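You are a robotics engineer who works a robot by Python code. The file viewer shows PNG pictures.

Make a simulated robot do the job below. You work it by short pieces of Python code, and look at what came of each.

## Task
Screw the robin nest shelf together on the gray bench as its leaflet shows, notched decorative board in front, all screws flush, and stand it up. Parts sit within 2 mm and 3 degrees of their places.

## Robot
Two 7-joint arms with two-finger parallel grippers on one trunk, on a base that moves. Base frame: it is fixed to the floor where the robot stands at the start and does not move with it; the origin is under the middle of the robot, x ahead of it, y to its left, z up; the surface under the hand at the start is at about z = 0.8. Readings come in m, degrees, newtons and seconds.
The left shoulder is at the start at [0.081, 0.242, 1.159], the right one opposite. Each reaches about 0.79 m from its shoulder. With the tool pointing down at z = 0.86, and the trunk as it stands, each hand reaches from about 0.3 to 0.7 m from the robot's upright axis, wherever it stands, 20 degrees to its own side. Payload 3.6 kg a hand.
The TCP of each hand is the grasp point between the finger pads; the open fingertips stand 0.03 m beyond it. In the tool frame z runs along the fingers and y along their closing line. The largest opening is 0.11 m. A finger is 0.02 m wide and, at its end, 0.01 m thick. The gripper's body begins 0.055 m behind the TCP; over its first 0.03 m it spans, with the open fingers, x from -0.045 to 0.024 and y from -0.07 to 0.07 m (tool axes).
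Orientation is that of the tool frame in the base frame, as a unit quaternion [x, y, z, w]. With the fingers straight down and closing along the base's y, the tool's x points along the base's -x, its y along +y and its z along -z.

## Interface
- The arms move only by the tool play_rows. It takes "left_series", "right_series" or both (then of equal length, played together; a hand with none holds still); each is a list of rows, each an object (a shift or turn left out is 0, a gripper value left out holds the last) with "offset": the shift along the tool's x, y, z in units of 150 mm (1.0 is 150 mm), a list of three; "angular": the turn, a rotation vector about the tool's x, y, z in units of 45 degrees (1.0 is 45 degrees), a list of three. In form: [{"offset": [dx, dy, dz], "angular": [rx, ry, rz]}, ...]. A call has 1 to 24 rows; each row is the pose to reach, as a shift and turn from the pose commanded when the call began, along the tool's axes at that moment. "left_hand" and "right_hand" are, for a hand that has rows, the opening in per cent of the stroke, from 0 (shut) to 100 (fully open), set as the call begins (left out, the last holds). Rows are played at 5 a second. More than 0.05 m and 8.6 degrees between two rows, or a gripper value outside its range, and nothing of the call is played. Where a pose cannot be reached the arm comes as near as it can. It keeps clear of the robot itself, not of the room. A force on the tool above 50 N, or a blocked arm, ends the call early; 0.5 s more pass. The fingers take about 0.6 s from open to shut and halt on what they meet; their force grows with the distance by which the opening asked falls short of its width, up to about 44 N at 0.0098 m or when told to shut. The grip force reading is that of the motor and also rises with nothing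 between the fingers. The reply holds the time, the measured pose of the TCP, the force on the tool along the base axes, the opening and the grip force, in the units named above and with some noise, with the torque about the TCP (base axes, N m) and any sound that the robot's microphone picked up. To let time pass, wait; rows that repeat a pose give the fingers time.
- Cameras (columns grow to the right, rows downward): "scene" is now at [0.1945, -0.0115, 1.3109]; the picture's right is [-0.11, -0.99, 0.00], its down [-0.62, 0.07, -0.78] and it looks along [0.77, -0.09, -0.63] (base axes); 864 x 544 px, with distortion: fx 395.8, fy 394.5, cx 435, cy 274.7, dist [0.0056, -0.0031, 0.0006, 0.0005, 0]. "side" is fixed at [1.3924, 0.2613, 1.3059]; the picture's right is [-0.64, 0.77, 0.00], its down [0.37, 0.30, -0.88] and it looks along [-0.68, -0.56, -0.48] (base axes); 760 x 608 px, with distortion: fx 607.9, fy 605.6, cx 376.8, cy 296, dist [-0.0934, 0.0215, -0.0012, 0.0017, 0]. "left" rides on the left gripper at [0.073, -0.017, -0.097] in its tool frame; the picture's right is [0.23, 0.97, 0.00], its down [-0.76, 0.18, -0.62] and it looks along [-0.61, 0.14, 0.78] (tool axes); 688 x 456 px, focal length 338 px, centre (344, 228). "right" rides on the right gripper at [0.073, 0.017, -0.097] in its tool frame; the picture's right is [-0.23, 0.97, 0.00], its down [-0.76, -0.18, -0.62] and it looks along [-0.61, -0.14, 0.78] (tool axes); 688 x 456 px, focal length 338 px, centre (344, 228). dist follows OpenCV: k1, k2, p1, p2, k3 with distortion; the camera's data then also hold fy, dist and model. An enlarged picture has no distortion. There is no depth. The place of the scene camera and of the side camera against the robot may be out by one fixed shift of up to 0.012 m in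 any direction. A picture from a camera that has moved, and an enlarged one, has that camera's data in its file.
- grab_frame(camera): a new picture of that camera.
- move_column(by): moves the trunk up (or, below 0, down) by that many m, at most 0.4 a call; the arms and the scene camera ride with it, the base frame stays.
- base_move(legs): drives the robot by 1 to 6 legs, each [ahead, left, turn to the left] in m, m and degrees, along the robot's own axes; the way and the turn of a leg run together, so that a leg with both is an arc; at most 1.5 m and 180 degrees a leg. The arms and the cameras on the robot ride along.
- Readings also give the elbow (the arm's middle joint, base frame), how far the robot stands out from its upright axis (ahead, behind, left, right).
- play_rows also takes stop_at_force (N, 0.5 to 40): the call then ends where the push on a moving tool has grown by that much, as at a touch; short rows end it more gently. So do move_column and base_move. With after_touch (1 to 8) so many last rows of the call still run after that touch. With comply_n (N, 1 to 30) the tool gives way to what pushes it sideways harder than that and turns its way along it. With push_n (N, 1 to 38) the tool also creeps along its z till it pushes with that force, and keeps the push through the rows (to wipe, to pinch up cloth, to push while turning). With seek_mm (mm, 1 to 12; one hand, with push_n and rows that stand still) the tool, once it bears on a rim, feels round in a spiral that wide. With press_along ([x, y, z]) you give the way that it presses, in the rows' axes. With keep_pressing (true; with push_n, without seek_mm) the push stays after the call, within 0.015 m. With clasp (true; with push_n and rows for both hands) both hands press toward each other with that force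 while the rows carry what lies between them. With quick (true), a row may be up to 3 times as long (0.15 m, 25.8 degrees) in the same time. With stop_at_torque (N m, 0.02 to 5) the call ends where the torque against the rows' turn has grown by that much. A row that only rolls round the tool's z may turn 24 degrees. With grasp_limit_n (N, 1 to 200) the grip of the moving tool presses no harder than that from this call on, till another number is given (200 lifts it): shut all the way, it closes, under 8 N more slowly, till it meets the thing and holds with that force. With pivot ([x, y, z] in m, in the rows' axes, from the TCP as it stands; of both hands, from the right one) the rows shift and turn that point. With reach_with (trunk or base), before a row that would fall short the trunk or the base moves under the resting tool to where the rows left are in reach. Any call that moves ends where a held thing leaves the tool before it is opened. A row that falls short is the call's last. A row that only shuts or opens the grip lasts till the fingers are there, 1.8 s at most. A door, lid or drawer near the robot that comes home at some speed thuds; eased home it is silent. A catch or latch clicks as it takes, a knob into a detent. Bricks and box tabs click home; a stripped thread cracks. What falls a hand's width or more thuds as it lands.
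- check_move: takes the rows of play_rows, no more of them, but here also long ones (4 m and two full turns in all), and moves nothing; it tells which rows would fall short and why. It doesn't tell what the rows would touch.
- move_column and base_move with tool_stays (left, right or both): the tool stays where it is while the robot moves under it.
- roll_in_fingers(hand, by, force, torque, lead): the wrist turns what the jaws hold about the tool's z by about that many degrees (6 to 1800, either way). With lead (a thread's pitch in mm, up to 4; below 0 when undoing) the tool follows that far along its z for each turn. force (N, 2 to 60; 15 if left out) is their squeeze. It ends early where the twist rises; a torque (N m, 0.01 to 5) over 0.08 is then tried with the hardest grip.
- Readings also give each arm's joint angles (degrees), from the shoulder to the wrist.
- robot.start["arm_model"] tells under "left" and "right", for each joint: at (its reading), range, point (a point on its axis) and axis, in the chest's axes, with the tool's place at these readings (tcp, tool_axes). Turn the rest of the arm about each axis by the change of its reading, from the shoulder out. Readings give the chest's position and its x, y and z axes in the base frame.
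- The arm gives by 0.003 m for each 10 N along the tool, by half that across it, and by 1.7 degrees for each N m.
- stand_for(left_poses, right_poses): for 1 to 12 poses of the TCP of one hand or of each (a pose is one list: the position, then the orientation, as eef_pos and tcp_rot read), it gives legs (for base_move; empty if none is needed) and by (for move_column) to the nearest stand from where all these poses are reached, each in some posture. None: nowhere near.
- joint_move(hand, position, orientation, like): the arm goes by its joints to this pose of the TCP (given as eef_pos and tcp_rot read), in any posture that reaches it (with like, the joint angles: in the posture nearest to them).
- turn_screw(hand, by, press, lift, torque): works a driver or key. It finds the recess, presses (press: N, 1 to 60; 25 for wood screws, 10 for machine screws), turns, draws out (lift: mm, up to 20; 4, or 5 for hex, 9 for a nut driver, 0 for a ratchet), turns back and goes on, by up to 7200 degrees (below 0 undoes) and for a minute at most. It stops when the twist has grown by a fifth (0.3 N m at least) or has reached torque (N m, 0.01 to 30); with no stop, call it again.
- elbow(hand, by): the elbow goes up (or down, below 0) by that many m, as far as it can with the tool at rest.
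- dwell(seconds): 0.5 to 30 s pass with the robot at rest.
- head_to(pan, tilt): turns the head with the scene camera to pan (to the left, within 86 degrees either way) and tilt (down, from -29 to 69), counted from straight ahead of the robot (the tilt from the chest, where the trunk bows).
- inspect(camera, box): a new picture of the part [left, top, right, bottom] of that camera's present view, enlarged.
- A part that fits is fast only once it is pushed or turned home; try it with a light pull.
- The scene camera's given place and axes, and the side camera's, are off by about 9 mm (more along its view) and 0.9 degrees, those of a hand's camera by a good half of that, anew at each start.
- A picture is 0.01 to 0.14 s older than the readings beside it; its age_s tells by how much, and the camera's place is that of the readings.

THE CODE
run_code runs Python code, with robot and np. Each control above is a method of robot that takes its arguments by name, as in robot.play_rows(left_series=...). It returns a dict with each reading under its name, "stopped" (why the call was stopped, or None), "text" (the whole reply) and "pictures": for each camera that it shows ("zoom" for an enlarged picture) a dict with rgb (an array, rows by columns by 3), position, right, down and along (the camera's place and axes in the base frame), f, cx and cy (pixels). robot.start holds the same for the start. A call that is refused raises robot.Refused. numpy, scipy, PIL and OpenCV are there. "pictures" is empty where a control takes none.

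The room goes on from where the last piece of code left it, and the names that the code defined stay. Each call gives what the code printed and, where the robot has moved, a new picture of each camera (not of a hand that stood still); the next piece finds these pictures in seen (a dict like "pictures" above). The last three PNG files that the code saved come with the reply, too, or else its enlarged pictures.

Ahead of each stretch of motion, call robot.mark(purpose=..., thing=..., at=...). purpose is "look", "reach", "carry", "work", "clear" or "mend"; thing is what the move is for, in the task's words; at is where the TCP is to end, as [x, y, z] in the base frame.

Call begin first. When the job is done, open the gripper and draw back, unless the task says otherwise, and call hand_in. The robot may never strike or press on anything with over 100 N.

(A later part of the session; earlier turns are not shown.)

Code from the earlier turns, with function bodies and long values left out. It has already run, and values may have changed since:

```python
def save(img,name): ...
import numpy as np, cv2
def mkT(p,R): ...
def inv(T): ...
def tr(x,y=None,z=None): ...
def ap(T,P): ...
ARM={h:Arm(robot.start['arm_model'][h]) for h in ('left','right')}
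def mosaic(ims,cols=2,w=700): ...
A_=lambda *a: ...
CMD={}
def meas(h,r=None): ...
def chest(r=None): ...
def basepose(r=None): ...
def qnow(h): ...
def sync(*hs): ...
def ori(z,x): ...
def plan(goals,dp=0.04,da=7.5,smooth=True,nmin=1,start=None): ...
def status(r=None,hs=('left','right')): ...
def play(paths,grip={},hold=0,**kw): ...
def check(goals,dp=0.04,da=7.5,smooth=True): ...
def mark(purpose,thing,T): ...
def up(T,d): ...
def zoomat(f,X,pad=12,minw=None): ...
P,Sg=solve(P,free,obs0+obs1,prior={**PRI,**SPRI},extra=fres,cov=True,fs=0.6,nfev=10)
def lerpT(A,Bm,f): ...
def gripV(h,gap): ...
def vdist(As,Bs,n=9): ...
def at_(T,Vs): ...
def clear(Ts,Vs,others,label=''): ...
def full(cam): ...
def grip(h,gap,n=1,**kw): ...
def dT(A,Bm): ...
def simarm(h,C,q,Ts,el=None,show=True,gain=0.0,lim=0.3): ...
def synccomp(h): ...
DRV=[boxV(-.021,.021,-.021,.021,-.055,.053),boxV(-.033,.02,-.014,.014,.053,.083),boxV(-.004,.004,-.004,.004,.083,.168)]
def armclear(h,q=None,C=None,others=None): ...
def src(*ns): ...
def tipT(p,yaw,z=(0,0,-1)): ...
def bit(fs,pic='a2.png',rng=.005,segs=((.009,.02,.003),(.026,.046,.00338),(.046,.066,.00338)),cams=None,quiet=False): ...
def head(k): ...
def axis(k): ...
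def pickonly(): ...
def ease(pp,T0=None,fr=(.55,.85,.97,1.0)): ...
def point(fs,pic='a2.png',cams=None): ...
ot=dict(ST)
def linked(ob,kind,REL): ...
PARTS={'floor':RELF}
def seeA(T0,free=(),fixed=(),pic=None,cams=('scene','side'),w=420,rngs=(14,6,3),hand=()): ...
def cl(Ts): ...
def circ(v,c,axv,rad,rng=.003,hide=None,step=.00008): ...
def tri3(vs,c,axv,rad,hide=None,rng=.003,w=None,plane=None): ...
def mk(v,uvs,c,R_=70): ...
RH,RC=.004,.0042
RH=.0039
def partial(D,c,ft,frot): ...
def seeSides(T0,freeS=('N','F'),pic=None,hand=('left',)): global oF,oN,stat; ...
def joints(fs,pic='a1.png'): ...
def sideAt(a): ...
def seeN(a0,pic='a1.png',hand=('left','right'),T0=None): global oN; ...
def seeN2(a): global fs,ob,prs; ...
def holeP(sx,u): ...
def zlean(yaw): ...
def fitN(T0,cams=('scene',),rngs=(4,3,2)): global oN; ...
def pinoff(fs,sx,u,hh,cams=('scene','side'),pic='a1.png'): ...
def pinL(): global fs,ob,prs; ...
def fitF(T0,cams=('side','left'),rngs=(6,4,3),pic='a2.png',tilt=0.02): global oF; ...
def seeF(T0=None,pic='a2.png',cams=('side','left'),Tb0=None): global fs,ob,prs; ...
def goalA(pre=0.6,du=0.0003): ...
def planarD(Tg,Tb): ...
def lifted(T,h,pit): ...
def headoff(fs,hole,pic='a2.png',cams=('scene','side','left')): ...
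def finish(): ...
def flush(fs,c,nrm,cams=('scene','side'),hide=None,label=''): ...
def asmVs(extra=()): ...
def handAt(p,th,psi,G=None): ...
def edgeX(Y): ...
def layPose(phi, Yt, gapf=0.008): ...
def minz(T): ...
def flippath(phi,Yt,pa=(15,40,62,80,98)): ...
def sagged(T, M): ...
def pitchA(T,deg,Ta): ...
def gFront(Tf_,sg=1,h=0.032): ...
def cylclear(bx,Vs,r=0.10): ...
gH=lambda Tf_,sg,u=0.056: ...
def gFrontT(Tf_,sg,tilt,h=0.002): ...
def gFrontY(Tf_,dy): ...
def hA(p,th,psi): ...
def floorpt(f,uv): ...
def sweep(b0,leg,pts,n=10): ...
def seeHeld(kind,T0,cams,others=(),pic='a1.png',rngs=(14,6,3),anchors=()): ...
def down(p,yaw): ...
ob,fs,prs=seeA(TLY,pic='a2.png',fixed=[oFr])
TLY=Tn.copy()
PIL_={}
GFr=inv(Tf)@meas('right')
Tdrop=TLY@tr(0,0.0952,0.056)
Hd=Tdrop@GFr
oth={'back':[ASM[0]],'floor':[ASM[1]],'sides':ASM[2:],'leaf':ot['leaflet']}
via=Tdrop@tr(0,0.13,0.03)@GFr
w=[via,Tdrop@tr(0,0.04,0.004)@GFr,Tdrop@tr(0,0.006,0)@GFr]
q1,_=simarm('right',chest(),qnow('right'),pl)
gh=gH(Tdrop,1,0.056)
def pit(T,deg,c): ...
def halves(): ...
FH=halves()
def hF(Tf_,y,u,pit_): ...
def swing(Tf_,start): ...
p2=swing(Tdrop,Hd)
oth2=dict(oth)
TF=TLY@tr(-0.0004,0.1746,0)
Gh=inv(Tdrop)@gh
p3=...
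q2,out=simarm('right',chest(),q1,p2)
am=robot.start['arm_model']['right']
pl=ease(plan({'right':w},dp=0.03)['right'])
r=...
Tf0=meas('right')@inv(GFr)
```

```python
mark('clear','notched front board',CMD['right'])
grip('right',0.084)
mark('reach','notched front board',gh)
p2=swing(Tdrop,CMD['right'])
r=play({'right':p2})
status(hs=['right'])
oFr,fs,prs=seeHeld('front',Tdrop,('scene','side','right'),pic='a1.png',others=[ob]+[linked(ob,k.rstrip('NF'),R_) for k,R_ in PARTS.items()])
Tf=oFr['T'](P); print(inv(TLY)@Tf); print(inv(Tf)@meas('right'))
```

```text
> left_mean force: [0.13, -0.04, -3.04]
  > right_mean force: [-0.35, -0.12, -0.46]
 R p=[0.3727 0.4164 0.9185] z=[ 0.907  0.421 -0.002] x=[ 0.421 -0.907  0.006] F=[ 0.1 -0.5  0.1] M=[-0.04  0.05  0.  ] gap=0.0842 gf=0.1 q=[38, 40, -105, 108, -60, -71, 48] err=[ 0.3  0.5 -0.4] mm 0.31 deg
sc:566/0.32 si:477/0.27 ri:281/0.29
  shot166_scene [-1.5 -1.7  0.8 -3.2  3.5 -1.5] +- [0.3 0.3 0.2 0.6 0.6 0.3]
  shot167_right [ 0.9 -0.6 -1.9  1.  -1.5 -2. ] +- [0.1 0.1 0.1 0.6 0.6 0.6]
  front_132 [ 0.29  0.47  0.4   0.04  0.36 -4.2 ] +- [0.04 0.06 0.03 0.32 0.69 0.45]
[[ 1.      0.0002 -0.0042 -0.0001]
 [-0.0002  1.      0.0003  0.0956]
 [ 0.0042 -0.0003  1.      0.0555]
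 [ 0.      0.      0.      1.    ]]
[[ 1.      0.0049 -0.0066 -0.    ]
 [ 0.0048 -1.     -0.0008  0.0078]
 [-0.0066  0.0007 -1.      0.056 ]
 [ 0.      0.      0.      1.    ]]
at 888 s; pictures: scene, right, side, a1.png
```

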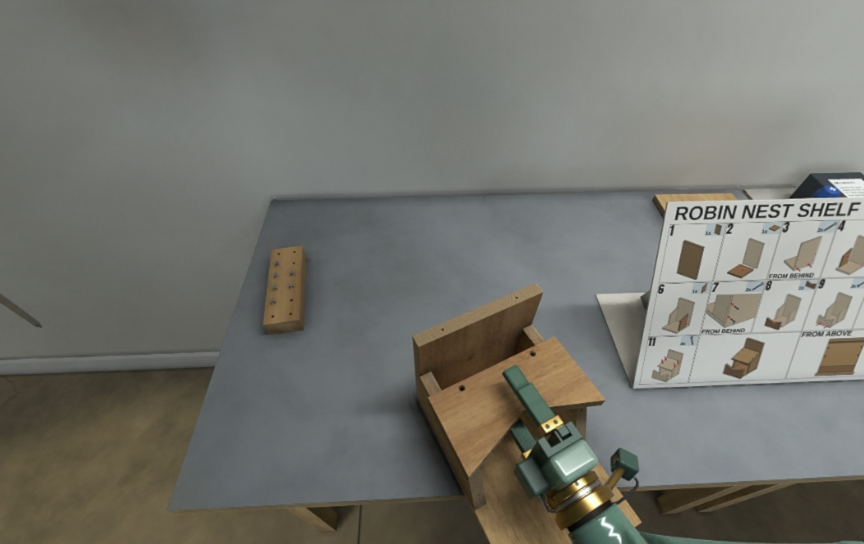

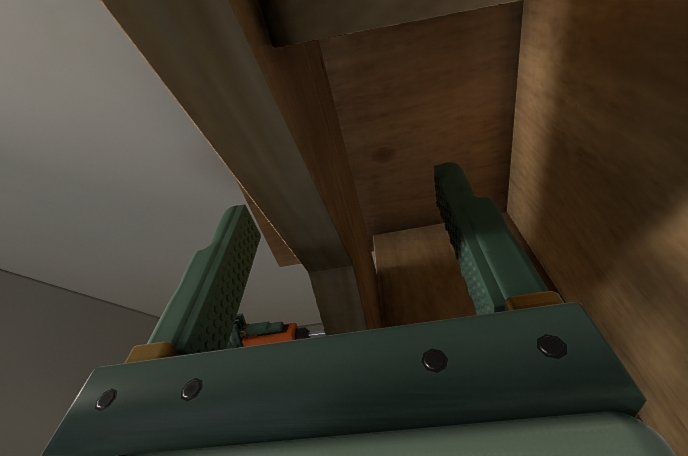

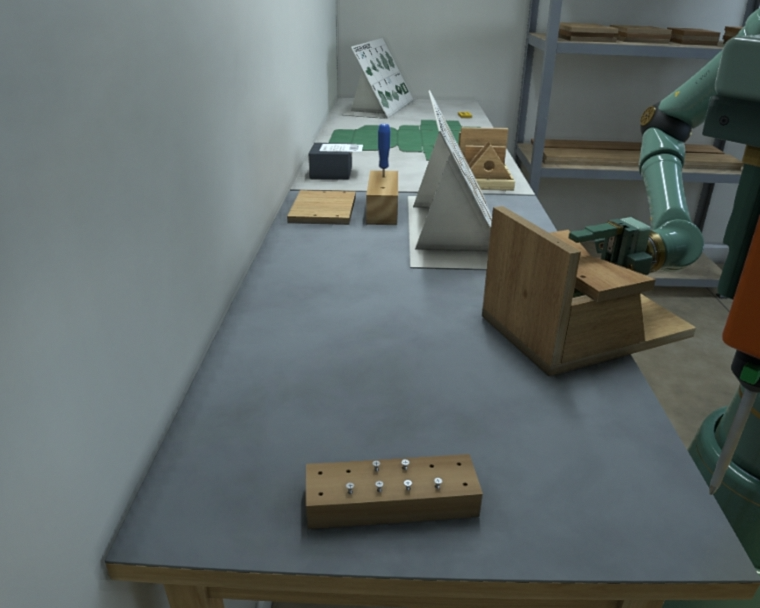

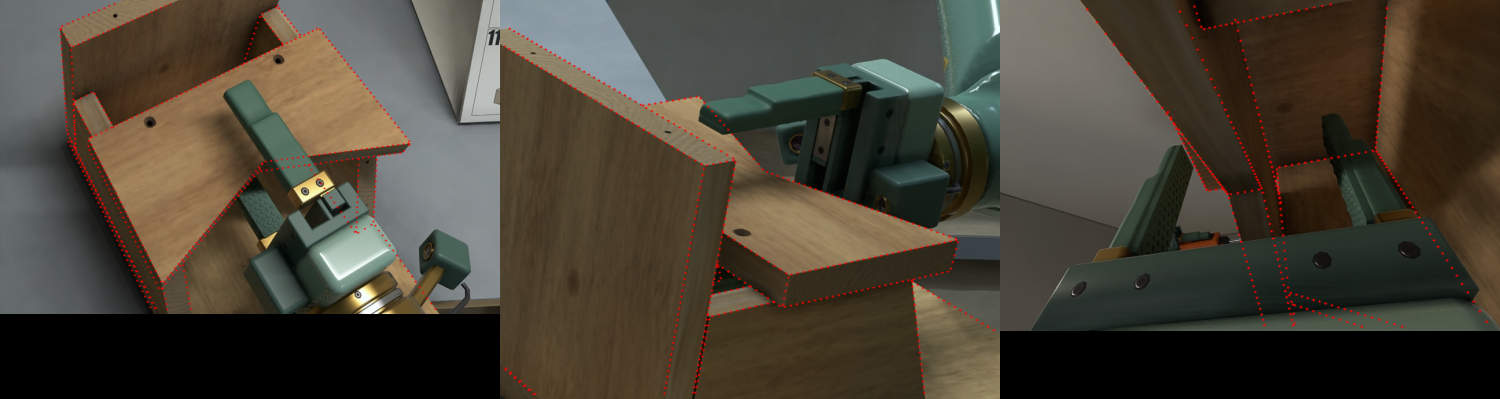

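```python
R0=CMD['right']
mark('reach','notched front board',up(R0,0.001))
r=play({'right':[up(R0,0.001)]*5},grip={'right':0})
status(hs=['right'])
Gh=inv(Tf)@CMD['right']
Gh[1,3]=0.0086
p3=ease(plan({'right':[Tf@tr(0,0.045,-0.003)@Gh,Tdrop@tr(0,0.092,-0.018)@Gh,TF@tr(0,0.013,0.004)@Gh,TF@tr(0,0.004,0)@Gh]},dp=0.02)['right'])
mark('carry','notched front board',TF@Gh)
r=play({'right':p3})
status(hs=['right'])
def asmobjs(): return [ob]+[linked(ob,k.rstrip('NF'),R_) for k,R_ in PARTS.items()]
oFr,fs,prs=seeHeld('front',TF@tr(0,0.004,0),('scene','side','right'),pic='a1.png',others=asmobjs())
Tf=oFr['T'](P); print(inv(TLY)@Tf); print(inv(Tf)@meas('right'))
```

```text
> left_mean force: [-0.2, 0.03, -3.12]
  > right_mean force: [0.03, 0.29, 6.3]
 R p=[0.3722 0.4163 0.921 ] z=[0.907 0.421 0.005] x=[ 0.421 -0.907 -0.   ] F=[-0.9  0.   6.1] M=[-0.06  0.11  0.02] gap=0.0172 gf=44.0 q=[38, 40, -105, 109, -60, -71, 48] err=[-0.2  0.4  1.1] mm 0.36 deg
 R p=[0.4231 0.4407 1.0002] z=[0.903 0.429 0.003] x=[ 0.429 -0.903  0.   ] F=[ 0.5  0.2 -1. ] M=[ 0.01 -0.01 -0.03] gap=0.0172 gf=44.1 q=[47, 39, -100, 119, -44, -67, 34] err=[ 0.3  1.3 -2. ] mm 0.42 deg
sc:432/0.39 si:477/0.27 ri:145/0.26
  shot168_scene [-1.3 -0.5  0.5 -1.1  3.5 -1. ] +- [0.4 0.3 0.2 0.6 0.7 0.5]
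  shot169_right [ 1.5  0.5 -2.6  9.5 -2.8  6.1] +- [0.2 0.2 0.3 1.3 1.1 1.3]
  front_133 [-1.02 -0.03 -3.43 -0.2  -2.3   6.17] +- [0.04 0.09 0.04 0.35 0.52 0.44]
[[ 1.     -0.0011  0.0062 -0.0011]
 [ 0.0012  1.     -0.002   0.1753]
 [-0.0062  0.002   1.      0.0009]
 [ 0.      0.      0.      1.    ]]
[[ 1.     -0.0018 -0.0044 -0.0004]
 [-0.0018 -1.      0.0018  0.01  ]
 [-0.0044 -0.0018 -1.      0.0547]
 [ 0.      0.      0.      1.    ]]
at 891 s; pictures: scene, right, side, a1.png
```

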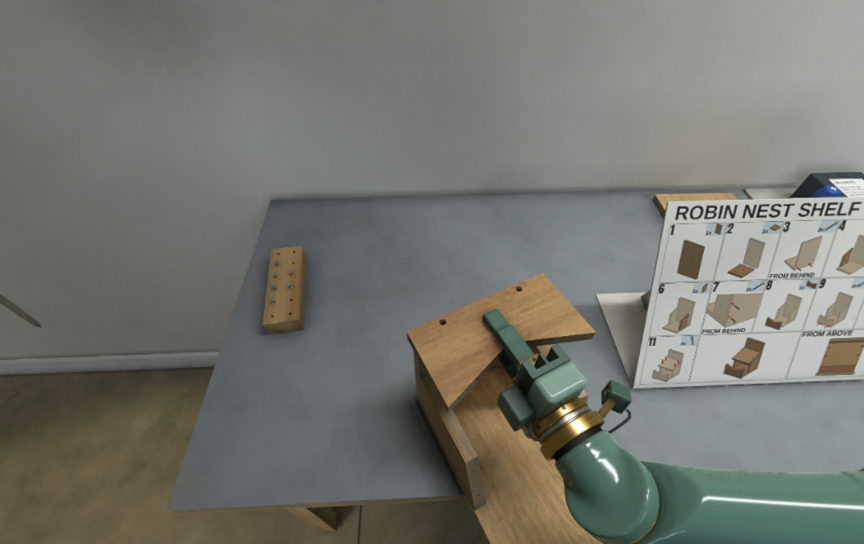

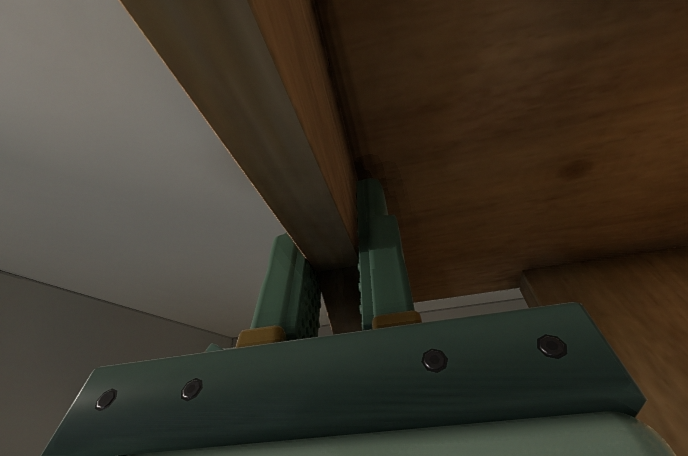

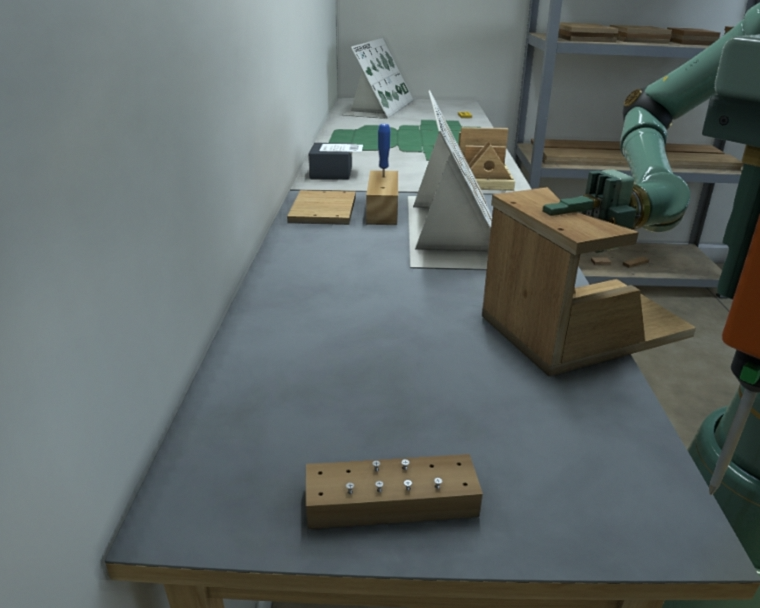

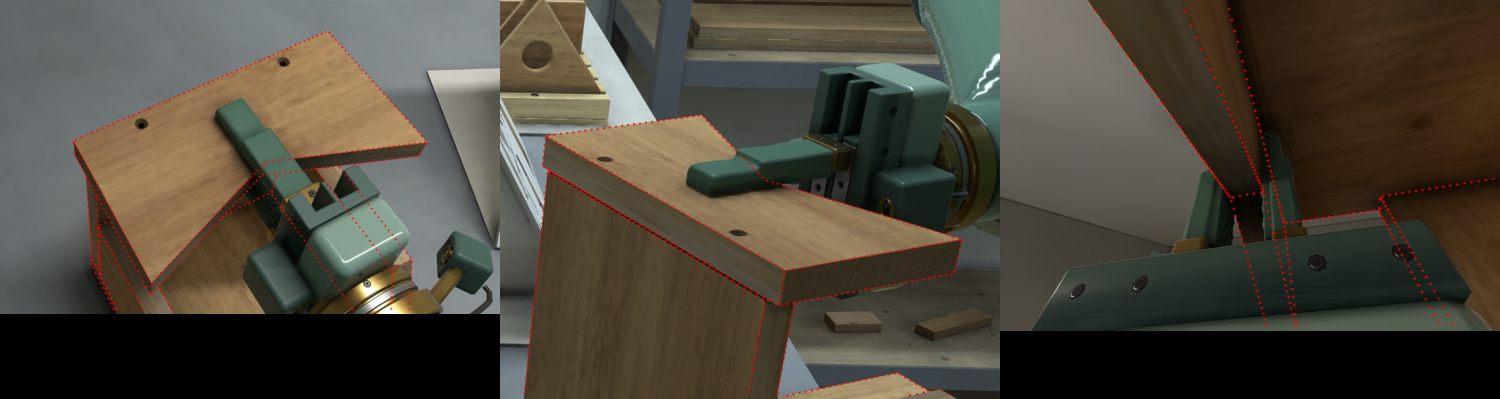

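```python
def frontholes(fs,Tf_,pic='a2.png'):
    out={}; ims=[]
    for sx in (1,-1):
        c=ap(Tf_,A_(sx*0.055,P['t'][0],0.0087))
        vs=[zoomat(fs[k],np.array([c]),8) for k in ('scene','side')]
        H,q,r,uv=tri3(vs,c,A_(0,0,-1),RC,rng=0.002,plane=0.5)
        print(sx,q,r,'asm',ap(inv(TLY),H)*1000,'front',ap(inv(Tf_),H)*1000,'vs pilot',(TLY[:3,:3].T@(H-PIL_[sx]))*1000)
        out[sx]=H; ims+=[mk(v,[a],c,45) for v,a in zip(vs,uv)]
    save(np.hstack(ims),pic); return out
ob,fs,prs=seeA(TLY,free=[oFr],pic='a1.png')
Tn=ob['T'](P); print(dT(Tn,TLY)); Tf=oFr['T'](P); print(inv(Tn)@Tf)
HF=frontholes(fs,Tf)
```

```text
sc:440/0.37 sc:454/0.43 sc:461/0.35 sc:367/0.42 sc:424/0.68 si:491/0.21 si:684/0.21 si:794/0.20 si:486/0.50 si:631/0.40
  shot168_scene [-2.3 -0.6  0.7 -0.9  4.2 -2.5] +- [0.2 0.2 0.1 0.3 0.3 0.3]
  back_134 [ 0.2   0.56  0.35 -0.44 -0.82 -0.7 ] +- [0.04 0.1  0.05 0.12 0.13 0.13]
  front_133 [-0.79  0.55 -3.17  0.17 -2.91  7.17] +- [0.04 0.1  0.05 0.22 0.36 0.25]
dp [0.23 0.47 0.43] mm, dr [-0.03 -0.05 -0.04] deg
[[ 1.     -0.0003  0.0079 -0.0011]
 [ 0.0003  1.     -0.0022  0.1751]
 [-0.0079  0.0022  1.      0.0008]
 [ 0.      0.      0.      1.    ]]
1 ['sc 2.7', 'si 2.9'] [ 0.01  0.05 -0.04  0.01 -0.08] asm [ 53.3307 192.9933   8.5964] front [54.9005 17.3747  8.4801] vs pilot [-1.2254 18.4828 -0.0975]
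-1 ['sc 2.8', 'si 3.5'] [ 0.03 -0.02  0.02  0.06 -0.09] asm [-56.6652 192.8878   9.4436] front [-55.0986  17.3877   8.5396] vs pilot [-1.3719 18.3441  0.5962]
at 891 s; pictures: a1.png, a2.png
```

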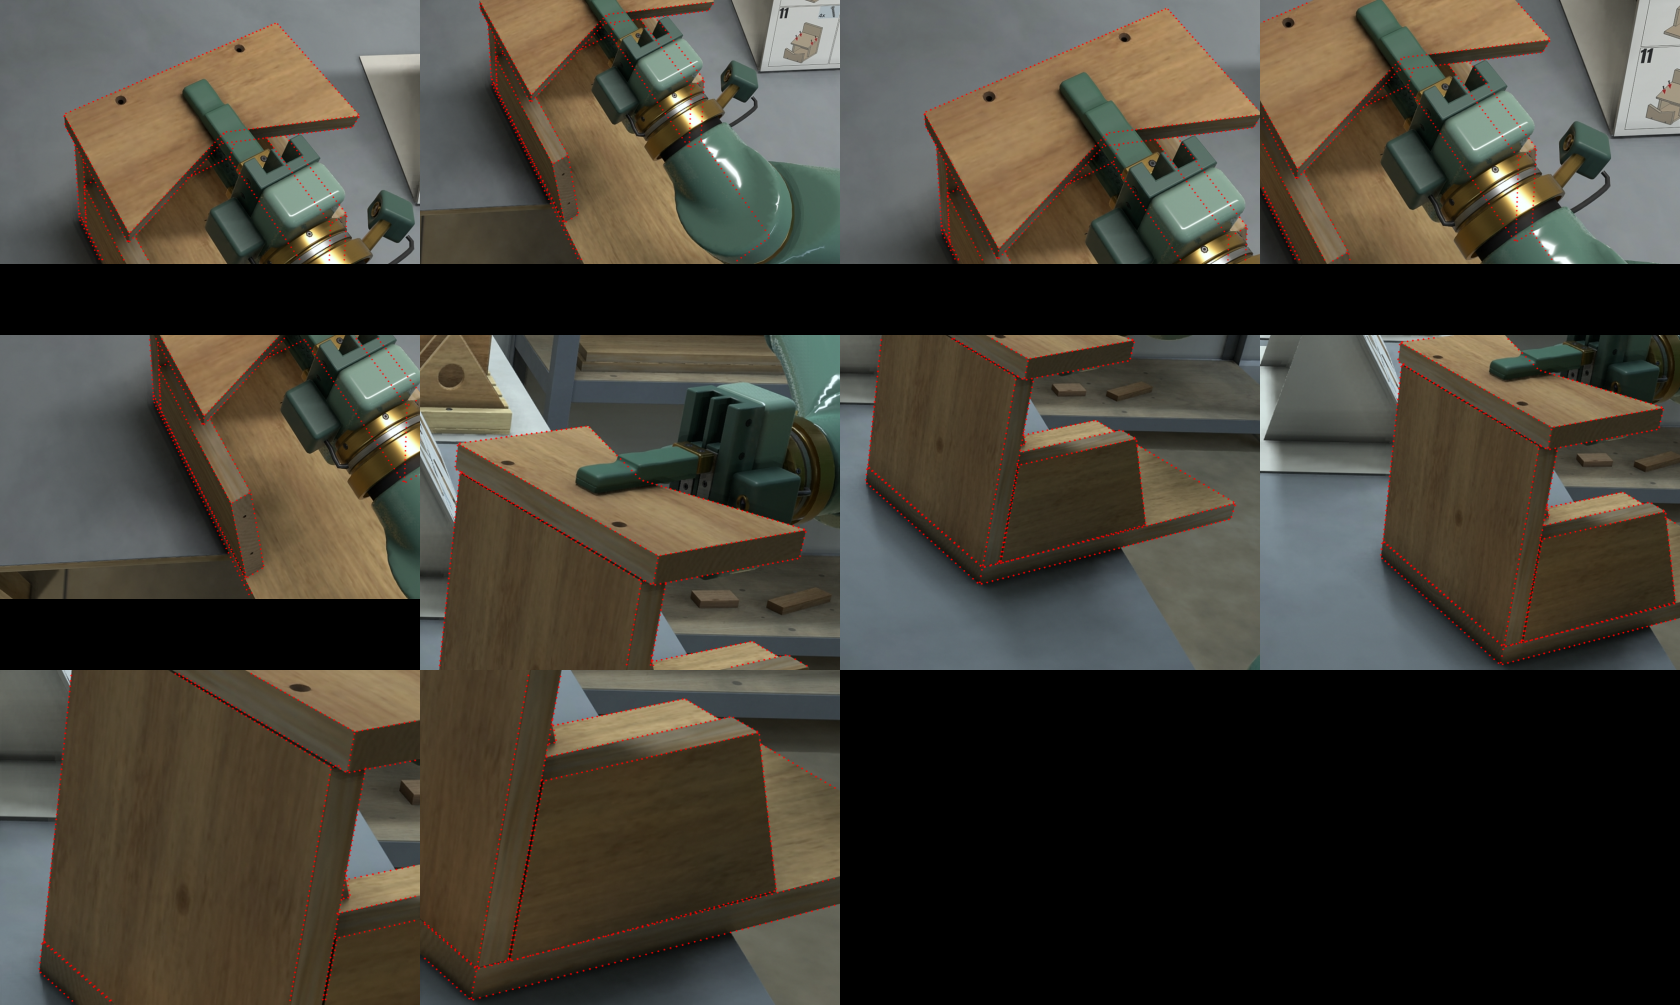

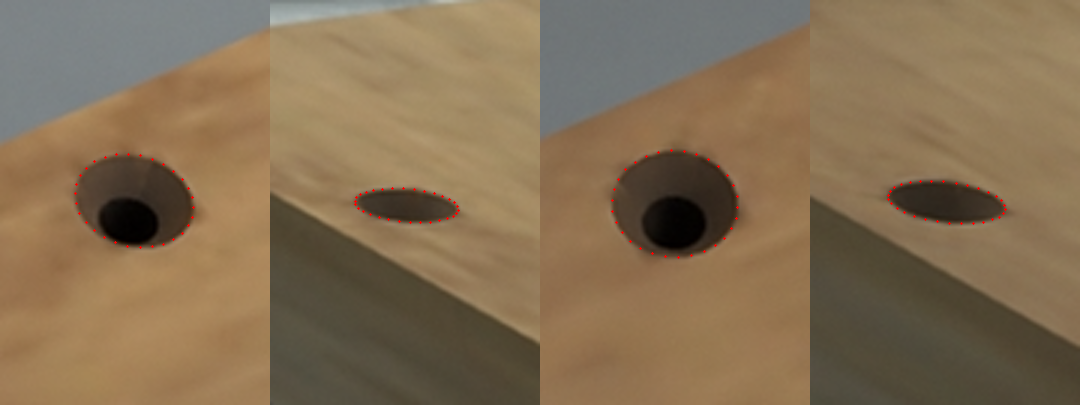

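```python
TLY=Tn.copy()
RELF=tr(-0.0002,0.1745,0.0003)
left_=[(1,1),(2,0),(2,1),(3,0),(3,1),(4,1)]
ims=[]; HD={}
for k in left_:
    c=head(k)
    vs=[zoomat(fs[n],np.array([c]),8) for n in ('scene','side')]
    H,q,r,uv=tri3(vs,c,A_(0,0,-1),RH,rng=0.0025,plane=0.5)
    HD[k]=H
    print(k,c.round(4),q,r,((H-c)*1000).round(2))
    ims.append(np.hstack([mk(v,[a],c,45) for v,a in zip(vs,uv)]))
save(np.vstack([np.hstack(ims[:3]),np.hstack(ims[3:])]),'a1.png')
src('head'); src('axis'); src('tipT'); src('bit')
```

```text
(1, 1) [0.6064 0.7978 0.8411] ['sc 2.4', 'si 3.7'] [ 0.13 -0.27  0.24 -0.03  0.39] [-1.09  0.8  -0.79]
(2, 0) [0.6403 0.7724 0.8411] ['sc 2.5', 'si 3.5'] [ 0.12 -0.29  0.25  0.    0.4 ] [-1.18  0.82 -0.79]
(2, 1) [0.6361 0.8021 0.8411] ['sc 1.9', 'si 3.8'] [ 0.13 -0.3   0.25 -0.01  0.42] [ 0.41  0.95 -0.84]
(3, 0) [0.67   0.7766 0.8411] ['sc 2.1', 'si 3.3'] [ 0.15 -0.33  0.28  0.06  0.38] [ 0.03 -0.08 -0.75]
(3, 1) [0.6658 0.8063 0.8411] ['sc 2.1', 'si 3.6'] [ 0.17 -0.36  0.31  0.05  0.44] [-0.22 -0.34 -0.88]
(4, 1) [0.6955 0.8106 0.8411] ['sc 2.2', 'si 3.4'] [ 0.15 -0.38  0.31  0.05  0.47] [-0.09 -0.53 -0.95]
head (k) ap oK 'T' [] P (1) HL k [] (2) RET

axis (k) ap oK 'T' [] P (1) HOLE k [] dloc + (2) RET

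tipT (p, yaw, z=(0, 0, -1)) | ori z hd yaw (1) (2) =>R mkT np .array p (1) R TIP @ - R (2) RET

bit (fs, pic='a2.png', rng=0.005, segs=((0.009, 0.02, 0.003), (0.026, 0.046, 0.00338), (0.046, 0.066, 0.00338)), cams=None, quiet=False) | meas 'left' (1) =>TL L0 =>A L0 =>bb L0 =>vs, TL :3 0 T2 [] TL :3 1 T2 [] =>y, x | fs .items (0) for un2 =>c, f | cams if_false c, cams contains_op1 if_false << | zoomat f np .array ap TL TIP L0 (0, 0, 0.045) ext + (2) ap TL TIP L0 (0, 0, 0.07) ext - (2) L2 (1) (2) =>v, vs .append v (1) ; | cyloff v ap TL TIP L0 (0, 0, 0.026) ext - (2) ap TL TIP L0 (0, 0, 0.06) ext - (2) 0.00338 rng (5) un3 =>o0 =>nr =>q L0 =>out | segs for un3 =>lo =>hi =>rad | cyloff v ap TL TIP 0 0 lo L3 - (2) o0 nr * + ap TL TIP 0 0 hi L3 - (2) o0 nr * + rad 0.0012 (5) un3 =>o_ =>n2 =>q o_ o0 += =>o_ lo hi + 2 / =>s | 8333.333333333334 =>wq | A .append np .array nr x @ nr y @ s nr * x @ s nr * y @ L4 (1) wq * (1) ; bb .append o_ wq * (1) ; out .append round o_ 1000.0 * 2 (2) (1) ; << | END | quiet if_false << print '  bit' c out 'q %.1f' q % nr .round 2 (1) (5) ; << | END | A L0 (333.3333333333333, 0, 0, 0) ext L0 (0, 333.3333333333333, 0, 0) ext L0 (0, 0, 100.0, 0) ext L0 (0, 0, 0, 100.0) ext L4 += =>A, bb 0 L1 4 * += =>bb | np .linalg .lstsq np .array A (1) np .array bb (1) None ('rcond',) (3) 0 [] =>d | ap TL TIP (2) d 0 [] x * + d 1 [] y * + =>tip TL :3 2 T2 [] d 2 [] x * - d 3 [] y * - =>ax | print '  tip' tip .round 4 (1) 'vs cmd' tip ap CMD 'left' [] TIP (2) - 1000.0 * .round 2 (1) 'axis' ax .round 3 (1) (6) ; | pic if_false save mosaic vs v L0 for =>v draw v L0 P np .array tip tip 0.05 ax * - L2 (1) ('pts3',) (4) app << END =>v len vs (1) 700 (3) pic (2) ; | tip ax vs T3 RET
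at 891 s; pictures: a1.png
```

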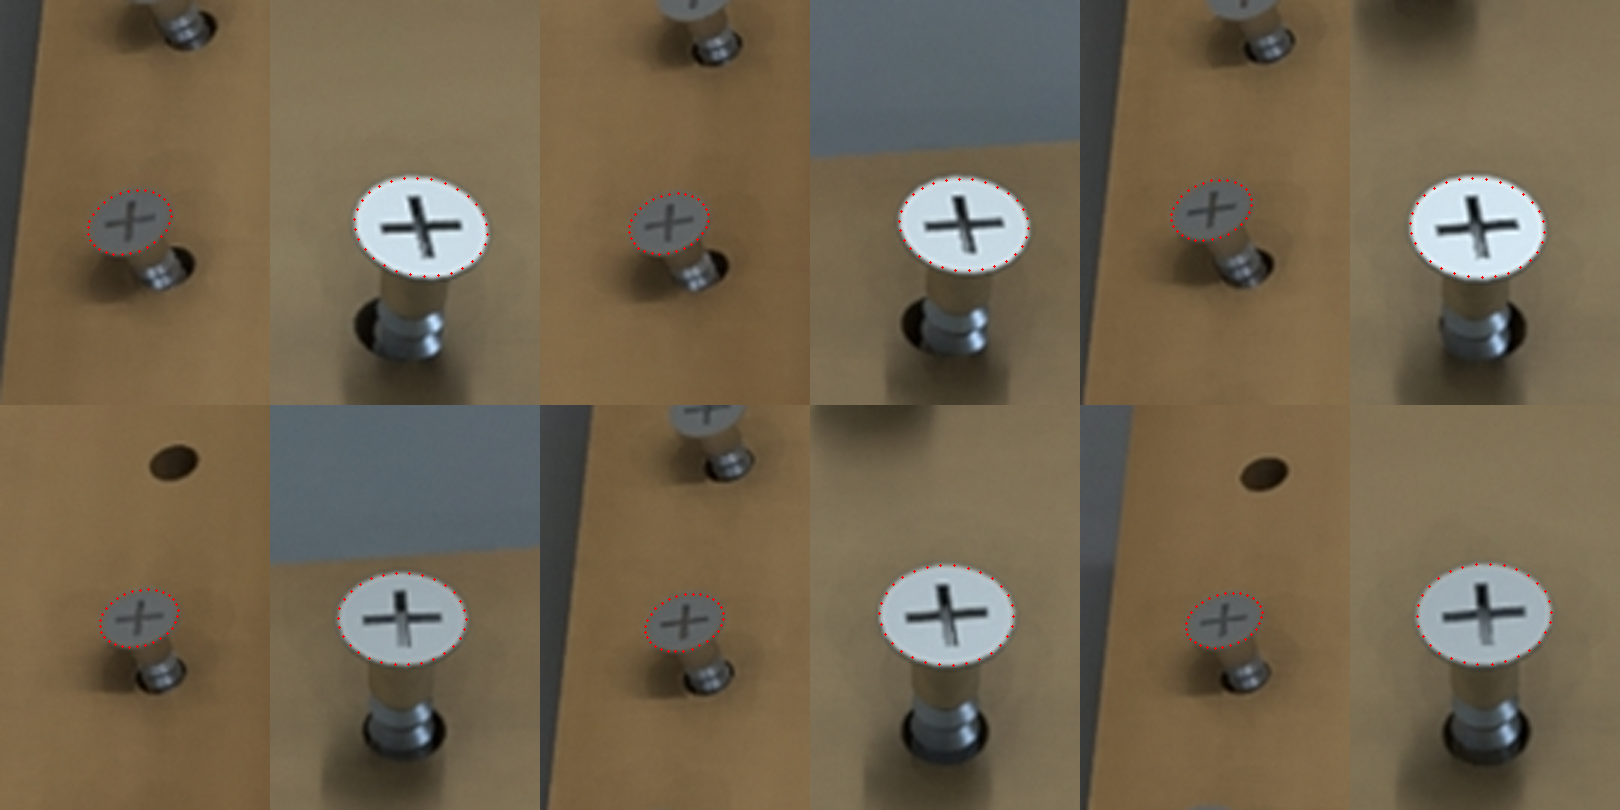

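```python
k=(1,1)
sync('left')
L0=CMD['left']
g=tipT(HD[k]+A_(0,0,0.0065),30,zlean(30))
pL=ease(plan({'left':[tipT(HD[k]+A_(-0.03,0.03,0.09),32,zlean(32)),tipT(HD[k]+A_(0,0,0.035),30,zlean(30)),g]},dp=0.03)['left'])
qa,_=simarm('left',chest(),qnow('left'),pL)
clear(pL,gripV('left',0.042)+DRV,{k_:ot[k_] for k_ in ('wall','blk')})
TFr=TLY@RELF
hF_={sx:ap(TFr,A_(sx*0.055,0.0172,0.0085)) for sx in (1,-1)}
othL={'R':at_(CMD['right'],gripV('right',0.017)),'front':[ap(TFr,V) for V in FH],'leaf':ot['leaflet']}
for dy in (0,66,-66):
    qb,_=simarm('left',chest(),qa,[tipT(HD[k]+A_(0,0,0.02),30+dy*f) for f in np.linspace(0,1,8)],show=False)
    print('dy',dy,qb.round())
for yaw in (0,20,40,60,80):
  for sx in (1,-1):
    w_=[tipT(HD[k]+A_(0,0,0.09),30),tipT(A_(0.55,0.68,1.06),(30+yaw)/2),tipT(hF_[sx]+A_(0.01,0.03,0.07),yaw),tipT(hF_[sx]+A_(0,0,0.04),yaw),tipT(hF_[sx],yaw)]
    pp=plan({'left':w_},dp=0.03,start={'left':g})['left']
    print(yaw,sx,end=' '); qb,_=simarm('left',chest(),qa,pp)
    clear(pp[-3:],gripV('left',0.042)+DRV,{'R':othL['R'],'leaf':ot['leaflet']})
```

```text
L err 0.000 end [60, 46, -49, 81, 109, -125, -72] min [50, 46, -50, 81, 109, -145, -72] max [67, 85, -28, 108, 147, -125, -48] elbow [0.36 0.94 1.17] wrist [0.61 0.8  1.2 ]
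clear  14 {'wall': '240@9', 'blk': '4@13'}
dy 0 [  63.   47.  -52.   83.  111. -124.  -71.]
dy 66 [  67.   49.  -60.   83.  112. -119.   -7.]
dy -66 [  58.   45.  -45.   83.  110. -130. -135.]
0 1 L err 0.000 end [101, 1, -84, 74, 136, -120, -56] min [64, 0, -85, 71, 114, -139, -69] max [110, 50, -51, 94, 149, -120, -52] elbow [0.42 0.69 1.33] wrist [0.49 0.41 1.37]
clear  3 {'R': '41@2', 'leaf': '209@2'}
0 -1 L err 0.000 end [105, 21, -88, 104, 139, -114, -49] min [64, 20, -88, 83, 114, -139, -68] max [114, 50, -51, 104, 152, -114, -49] elbow [0.43 0.8  1.34] wrist [0.44 0.51 1.37]
clear  3 {'R': '45@2', 'leaf': '317@2'}
20 1 L err 0.000 end [102, 1, -86, 74, 137, -119, -37] min [64, 0, -87, 71, 114, -139, -69] max [111, 50, -51, 94, 149, -119, -37] elbow [0.42 0.69 1.33] wrist [0.49 0.41 1.37]
clear  3 {'R': '42@2', 'leaf': '209@2'}
20 -1 L err 0.000 end [107, 20, -90, 104, 139, -112, -31] min [64, 20, -90, 83, 114, -139, -68] max [115, 50, -51, 104, 152, -112, -31] elbow [0.43 0.8  1.35] wrist [0.44 0.51 1.37]
clear  3 {'R': '44@2', 'leaf': '317@2'}
40 1 L err 0.000 end [103, 0, -87, 74, 137, -117, -18] min [64, 0, -88, 70, 114, -138, -69] max [113, 50, -51, 93, 149, -117, -18] elbow [0.42 0.69 1.33] wrist [0.49 0.41 1.37]
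clear  3 {'R': '43@2', 'leaf': '207@2'}
40 -1 L err 0.000 end [108, 20, -91, 104, 139, -110, -12] min [64, 20, -91, 83, 114, -138, -68] max [117, 50, -51, 104, 151, -110, -12] elbow [0.42 0.8  1.36] wrist [0.44 0.51 1.37]
clear  3 {'R': '42@2', 'leaf': '314@2'}
60 1 L err 0.000 end [104, 0, -89, 73, 138, -116, 1] min [64, 0, -90, 70, 114, -137, -69] max [114, 50, -51, 93, 149, -116, 1] elbow [0.42 0.69 1.34] wrist [0.49 0.41 1.37]
clear  3 {'R': '43@2', 'leaf': '199@2'}
60 -1 L err 0.000 end [110, 20, -93, 104, 139, -108, 6] min [64, 20, -93, 83, 114, -138, -68] max [119, 50, -51, 104, 151, -108, 6] elbow [0.42 0.8  1.36] wrist [0.44 0.51 1.37]
clear  3 {'R': '42@2', 'leaf': '305@2'}
80 1 L err 0.000 end [105, 0, -90, 73, 138, -114, 20] min [64, 0, -92, 70, 114, -137, -69] max [115, 50, -51, 93, 150, -114, 20] elbow [0.42 0.69 1.34] wrist [0.49 0.41 1.37]
clear  3 {'R': '43@2', 'leaf': '194@2'}
80 -1 L err 0.000 end [112, 20, -95, 103, 139, -105, 25] min [64, 20, -95, 83, 114, -137, -68] max [120, 50, -51, 103, 151, -105, 25] elbow [0.42 0.8  1.37] wrist [0.44 0.51 1.37]
clear  3 {'R': '42@2', 'leaf': '300@2'}
at 891 s; pictures: none, as the robot has not moved
```

```python
Tf=oFr['T'](P)
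D=(TLY@RELF@tr(0.0001,0,0))@inv(Tf)
R0=CMD['right']
Rg=D@R0
dz_=Rg[2,3]-R0[2,3]; print('corr',dT(Rg,R0))
n=len(pL)
Rh=up(Rg,0.0008)
pR=[lerpT(R0,Rh,f) for f in (0.3,0.65,1,1,1)]+[up(Rg,0.0004),Rg,up(Rg,-0.0003)]
pR+= [pR[-1]]*(n-len(pR))
mark('reach','screw',g)
r=play({'left':pL,'right':pR})
status()
ob,fs,prs=seeA(TLY,free=[oFr],pic=None)
Tn=ob['T'](P); print(dT(Tn,TLY)); Tf=oFr['T'](P); print(inv(Tn)@Tf)
fs['left']=full('left')
tip,ax,vs=bit(fs,pic='a1.png',quiet=True)
c=HD[k]; vs=[zoomat(fs[n_],np.array([c]),8) for n_ in ('scene','side','left')]
H,q,r_,uv=tri3(vs,c,A_(0,0,-1),RH,rng=0.002,plane=0.5); print(q,r_,'tip-head',(tip-H)*1000)
```

```text
corr dp [ 0.7  -0.35 -0.53] mm, dr [-0.03  0.12 -0.45] deg
 L p=[0.6042 0.8004 1.0154] z=[-0.017 -0.005 -1.   ] x=[ 0.866  0.5   -0.017] F=[-0.3  0.2 -3.1] M=[0.03 0.04 0.03] gap=0.0417 gf=44.0 q=[54, 41, -38, 81, 108, -135, -69] err=[-1.1  1.5  0.6] mm 0.33 deg
 R p=[0.4231 0.4386 1.0009] z=[0.907 0.42  0.   ] x=[ 0.42  -0.907  0.002] F=[ 0.1 -0.2  0.1] M=[0.01 0.02 0.03] gap=0.0172 gf=44.0 q=[46, 39, -100, 118, -44, -67, 34] err=[-0.4 -0.4 -0.5] mm 0.33 deg
sc:437/0.35 sc:450/0.46 sc:446/0.36 sc:363/0.48 sc:409/0.62 si:313/0.30 si:609/0.28 si:668/0.27 si:404/0.51 si:634/0.48
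  shot170_scene [-2.2 -0.4  0.6 -0.2  3.1 -2.7] +- [0.2 0.2 0.1 0.3 0.4 0.3]
  back_135 [ 0.18  0.38  0.23  0.18 -0.94 -0.05] +- [0.06 0.14 0.07 0.13 0.13 0.16]
  front_133 [ 0.26 -0.23 -3.46  1.46 -5.25 -0.4 ] +- [0.06 0.15 0.07 0.34 0.69 0.29]
dp [0.18 0.38 0.36] mm, dr [ 0.01 -0.05 -0.  ] deg
[[ 1.      0.0001  0.0003  0.0007]
 [-0.0001  1.     -0.0039  0.1746]
 [-0.0003  0.0039  1.      0.0003]
 [ 0.      0.      0.      1.    ]]
  tip [0.6022 0.8001 0.8474] vs cmd [-3.12  1.49  0.59] axis [-0.009  0.011 -1.   ]
['sc 1.6', 'si 3.3', 'le 3.6'] [ 0.17 -0.07  0.33  0.08 -0.27  0.42 -0.11] tip-head [-3.0687  1.0926  6.8661]
at 894 s; pictures: scene, left, side
```

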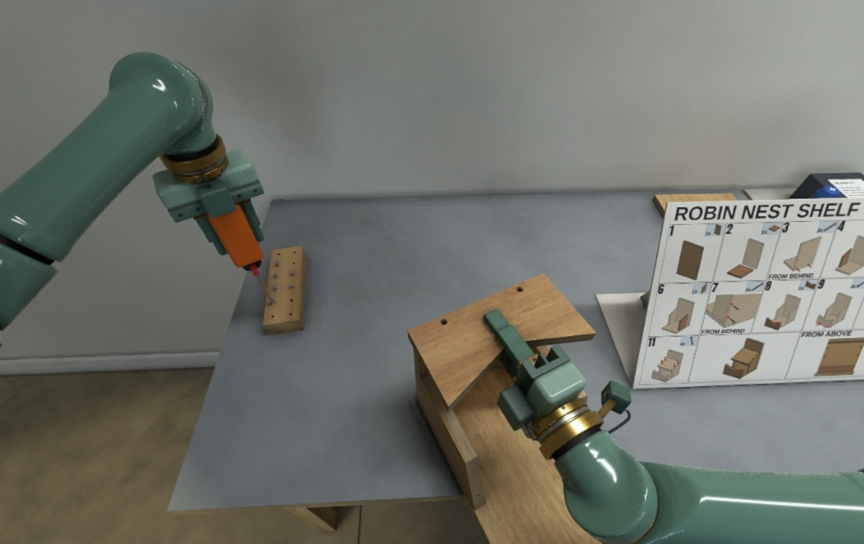

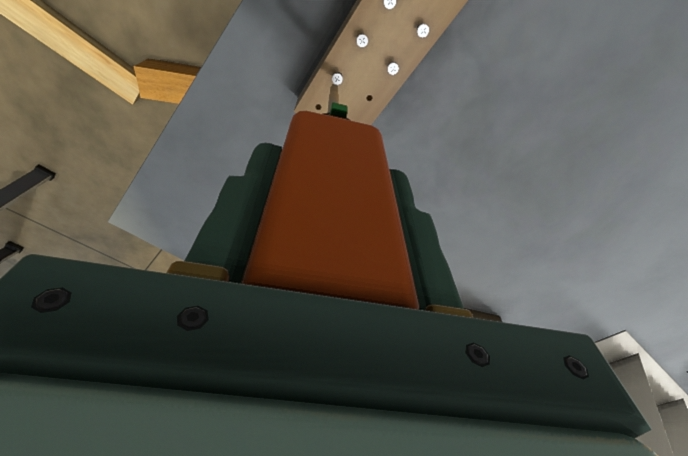

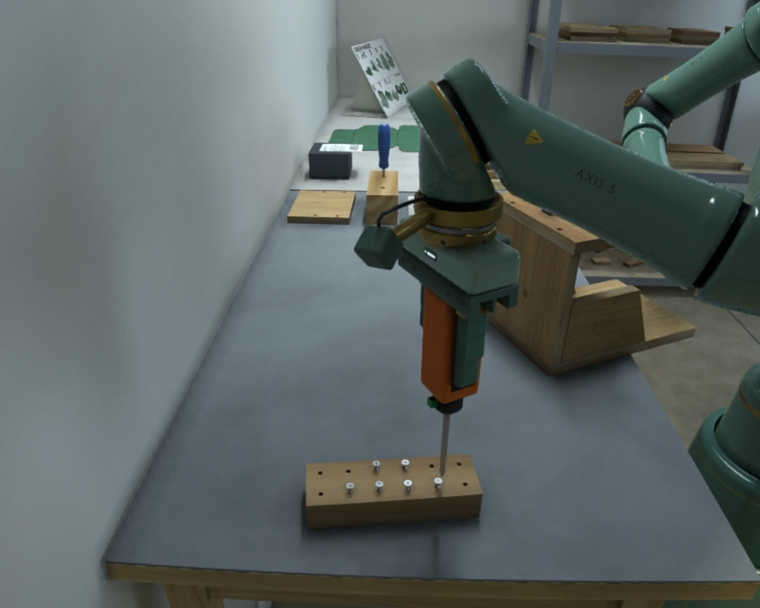

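```python
def tiphead(k,pic='a1.png'):
    fs={n_:full(n_) for n_ in ('scene','side','left')}
    tip,ax,vs=bit(fs,pic=pic,quiet=True)
    c=HD[k]; vs=[zoomat(fs[n_],np.array([c]),8) for n_ in ('scene','side','left')]
    H,q,r_,uv=tri3(vs,c,A_(0,0,-1),RH,rng=0.002,plane=0.5); print(q,r_,'tip-head',((tip-H)*1000).round(2))
    return tip,ax,H
d=H+A_(0,0,0.0055)-tip
L0=CMD['left']; g=tr(d)@L0
mark('reach','screw',g)
play({'left':[lerpT(L0,g,0.6),g,g]})
tip,ax,H=tiphead(k)
```

```text
tip [0.6056 0.7987 0.8461] vs cmd [-2.74  1.14  0.66] axis [-0.008  0.002 -1.   ]
['sc 1.8', 'si 3.1', 'le 3.0'] [ 0.26 -0.07  0.23  0.29 -0.12 -0.02 -0.31] tip-head [ 0.22 -1.01  5.16]
at 895 s; pictures: scene, left, side
```

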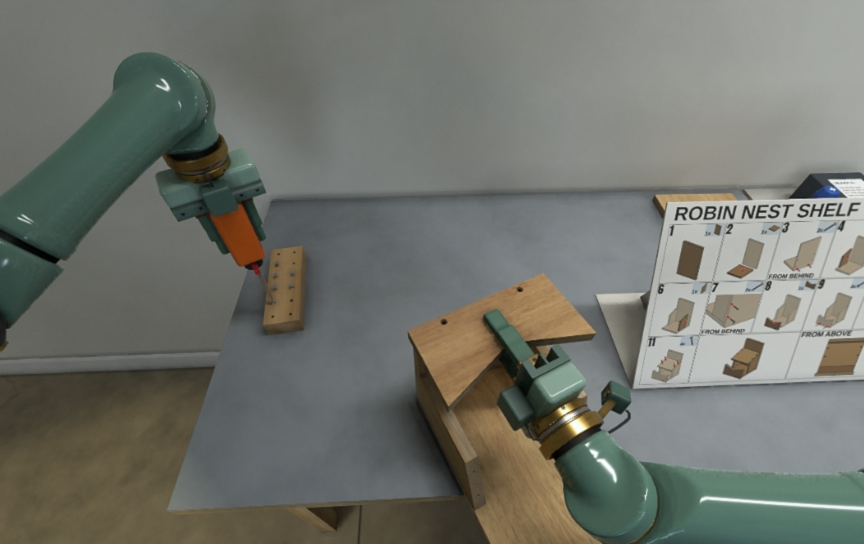

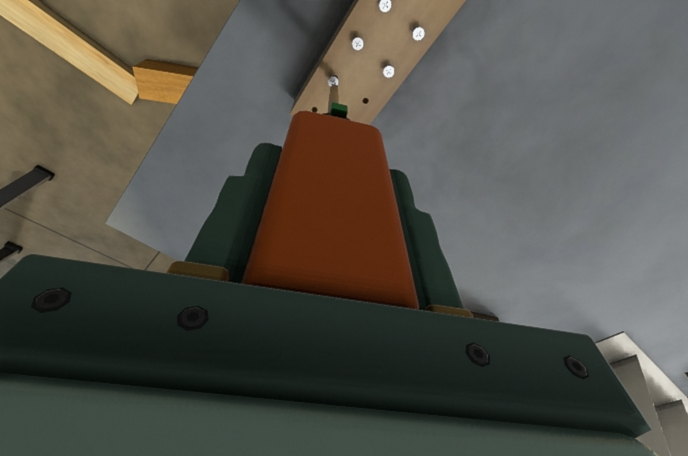

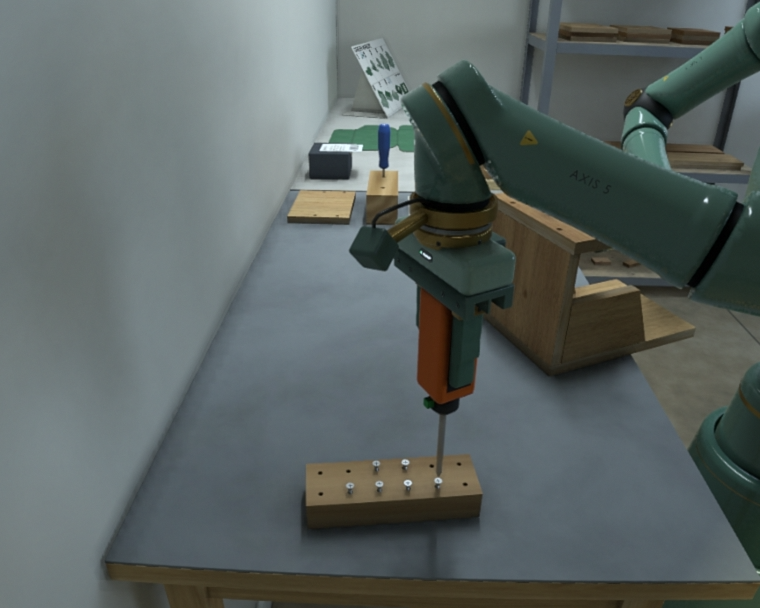

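```python
pickonly()
fs={n_:full(n_) for n_ in ('scene','side','left')}
pt,tip,ax,vs=point(fs,pic='a1.png')
print(pt,tip,ax,axis(k))
```

```text
> left_mean force: [-0.03, -0.06, -3.09]
  > right_mean force: [0.02, 0.11, -1.09]
  > turned: 0.0
took 36.5 s, turned -66.0
 L p=[0.6088 0.7981 1.0262] z=[-0.018 -0.005 -1.   ] x=[ 0.809 -0.588 -0.012] F=[ 0.5 -0.  -2.8] M=[ 0.03 -0.04 -0.02] gap=0.0417 gf=44.3 q=[54, 39, -34, 80, 109, -140, -132] err=[0. 0. 0.] mm 0.00 deg
  tip [0.607  0.8002 0.8582] vs cmd [-0.45  4.39 -0.01] axis [-0.     0.001 -1.   ]
  screw ['scene 1.50 q1.3', 'side 0.16 q2.7', 'left -0.14 q2.2']
[0.6068 0.8002 0.8228] [0.607  0.8002 0.8582] [-0.0071 -0.0014 -1.    ] [0.6064 0.7978 0.8411]
at 931 s; pictures: scene, left, side
```

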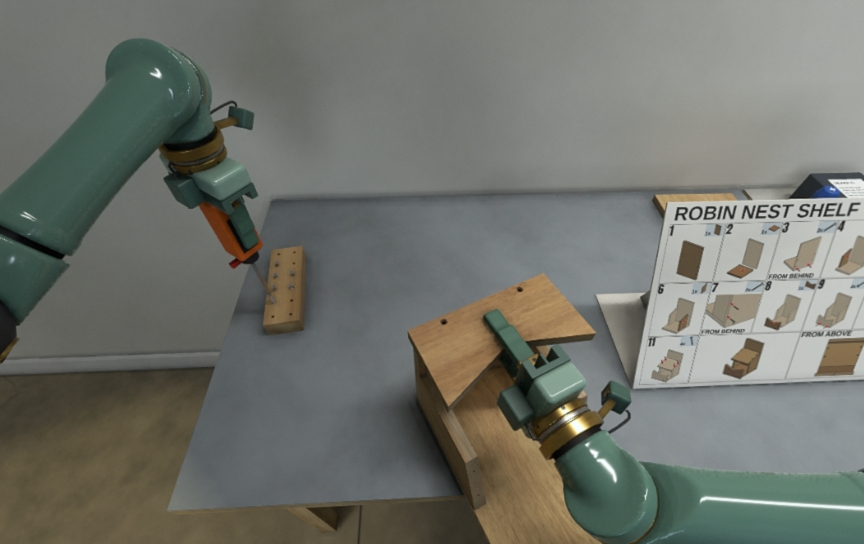

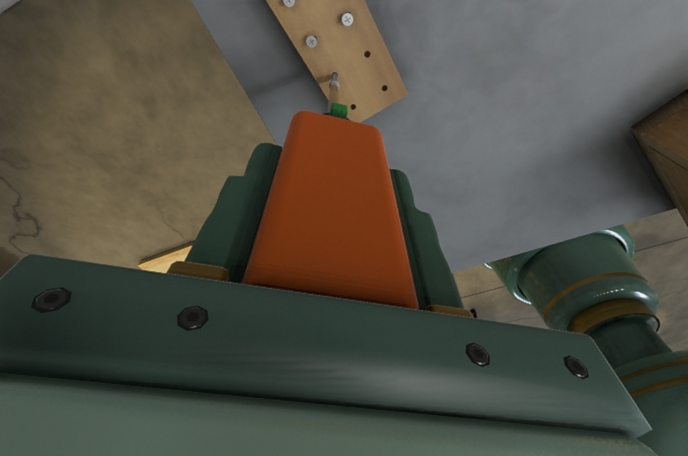

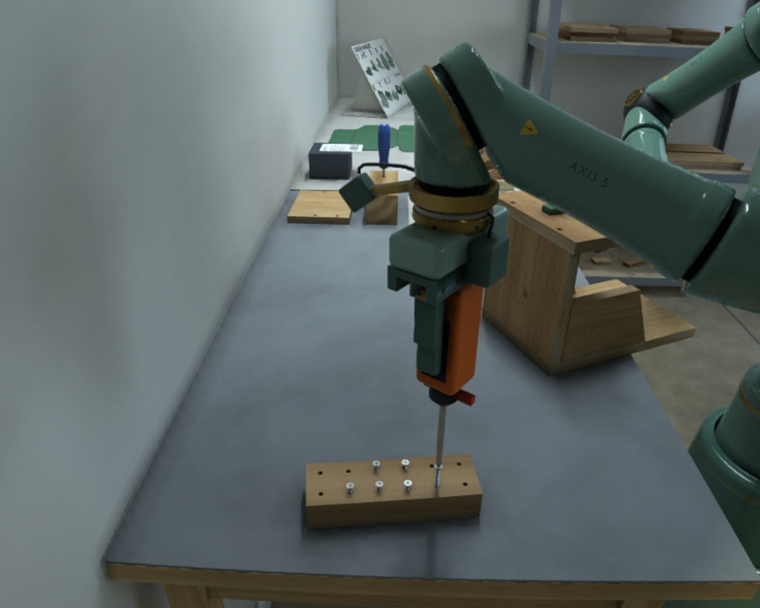

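```python
ims=[zoomat(fs[n_],np.array([tip,pt]),10)['rgb'] for n_ in ('scene','side','left')]
save(mosaic(ims,3,600),'a1.png')
```

```text
at 931 s; pictures: a1.png
```

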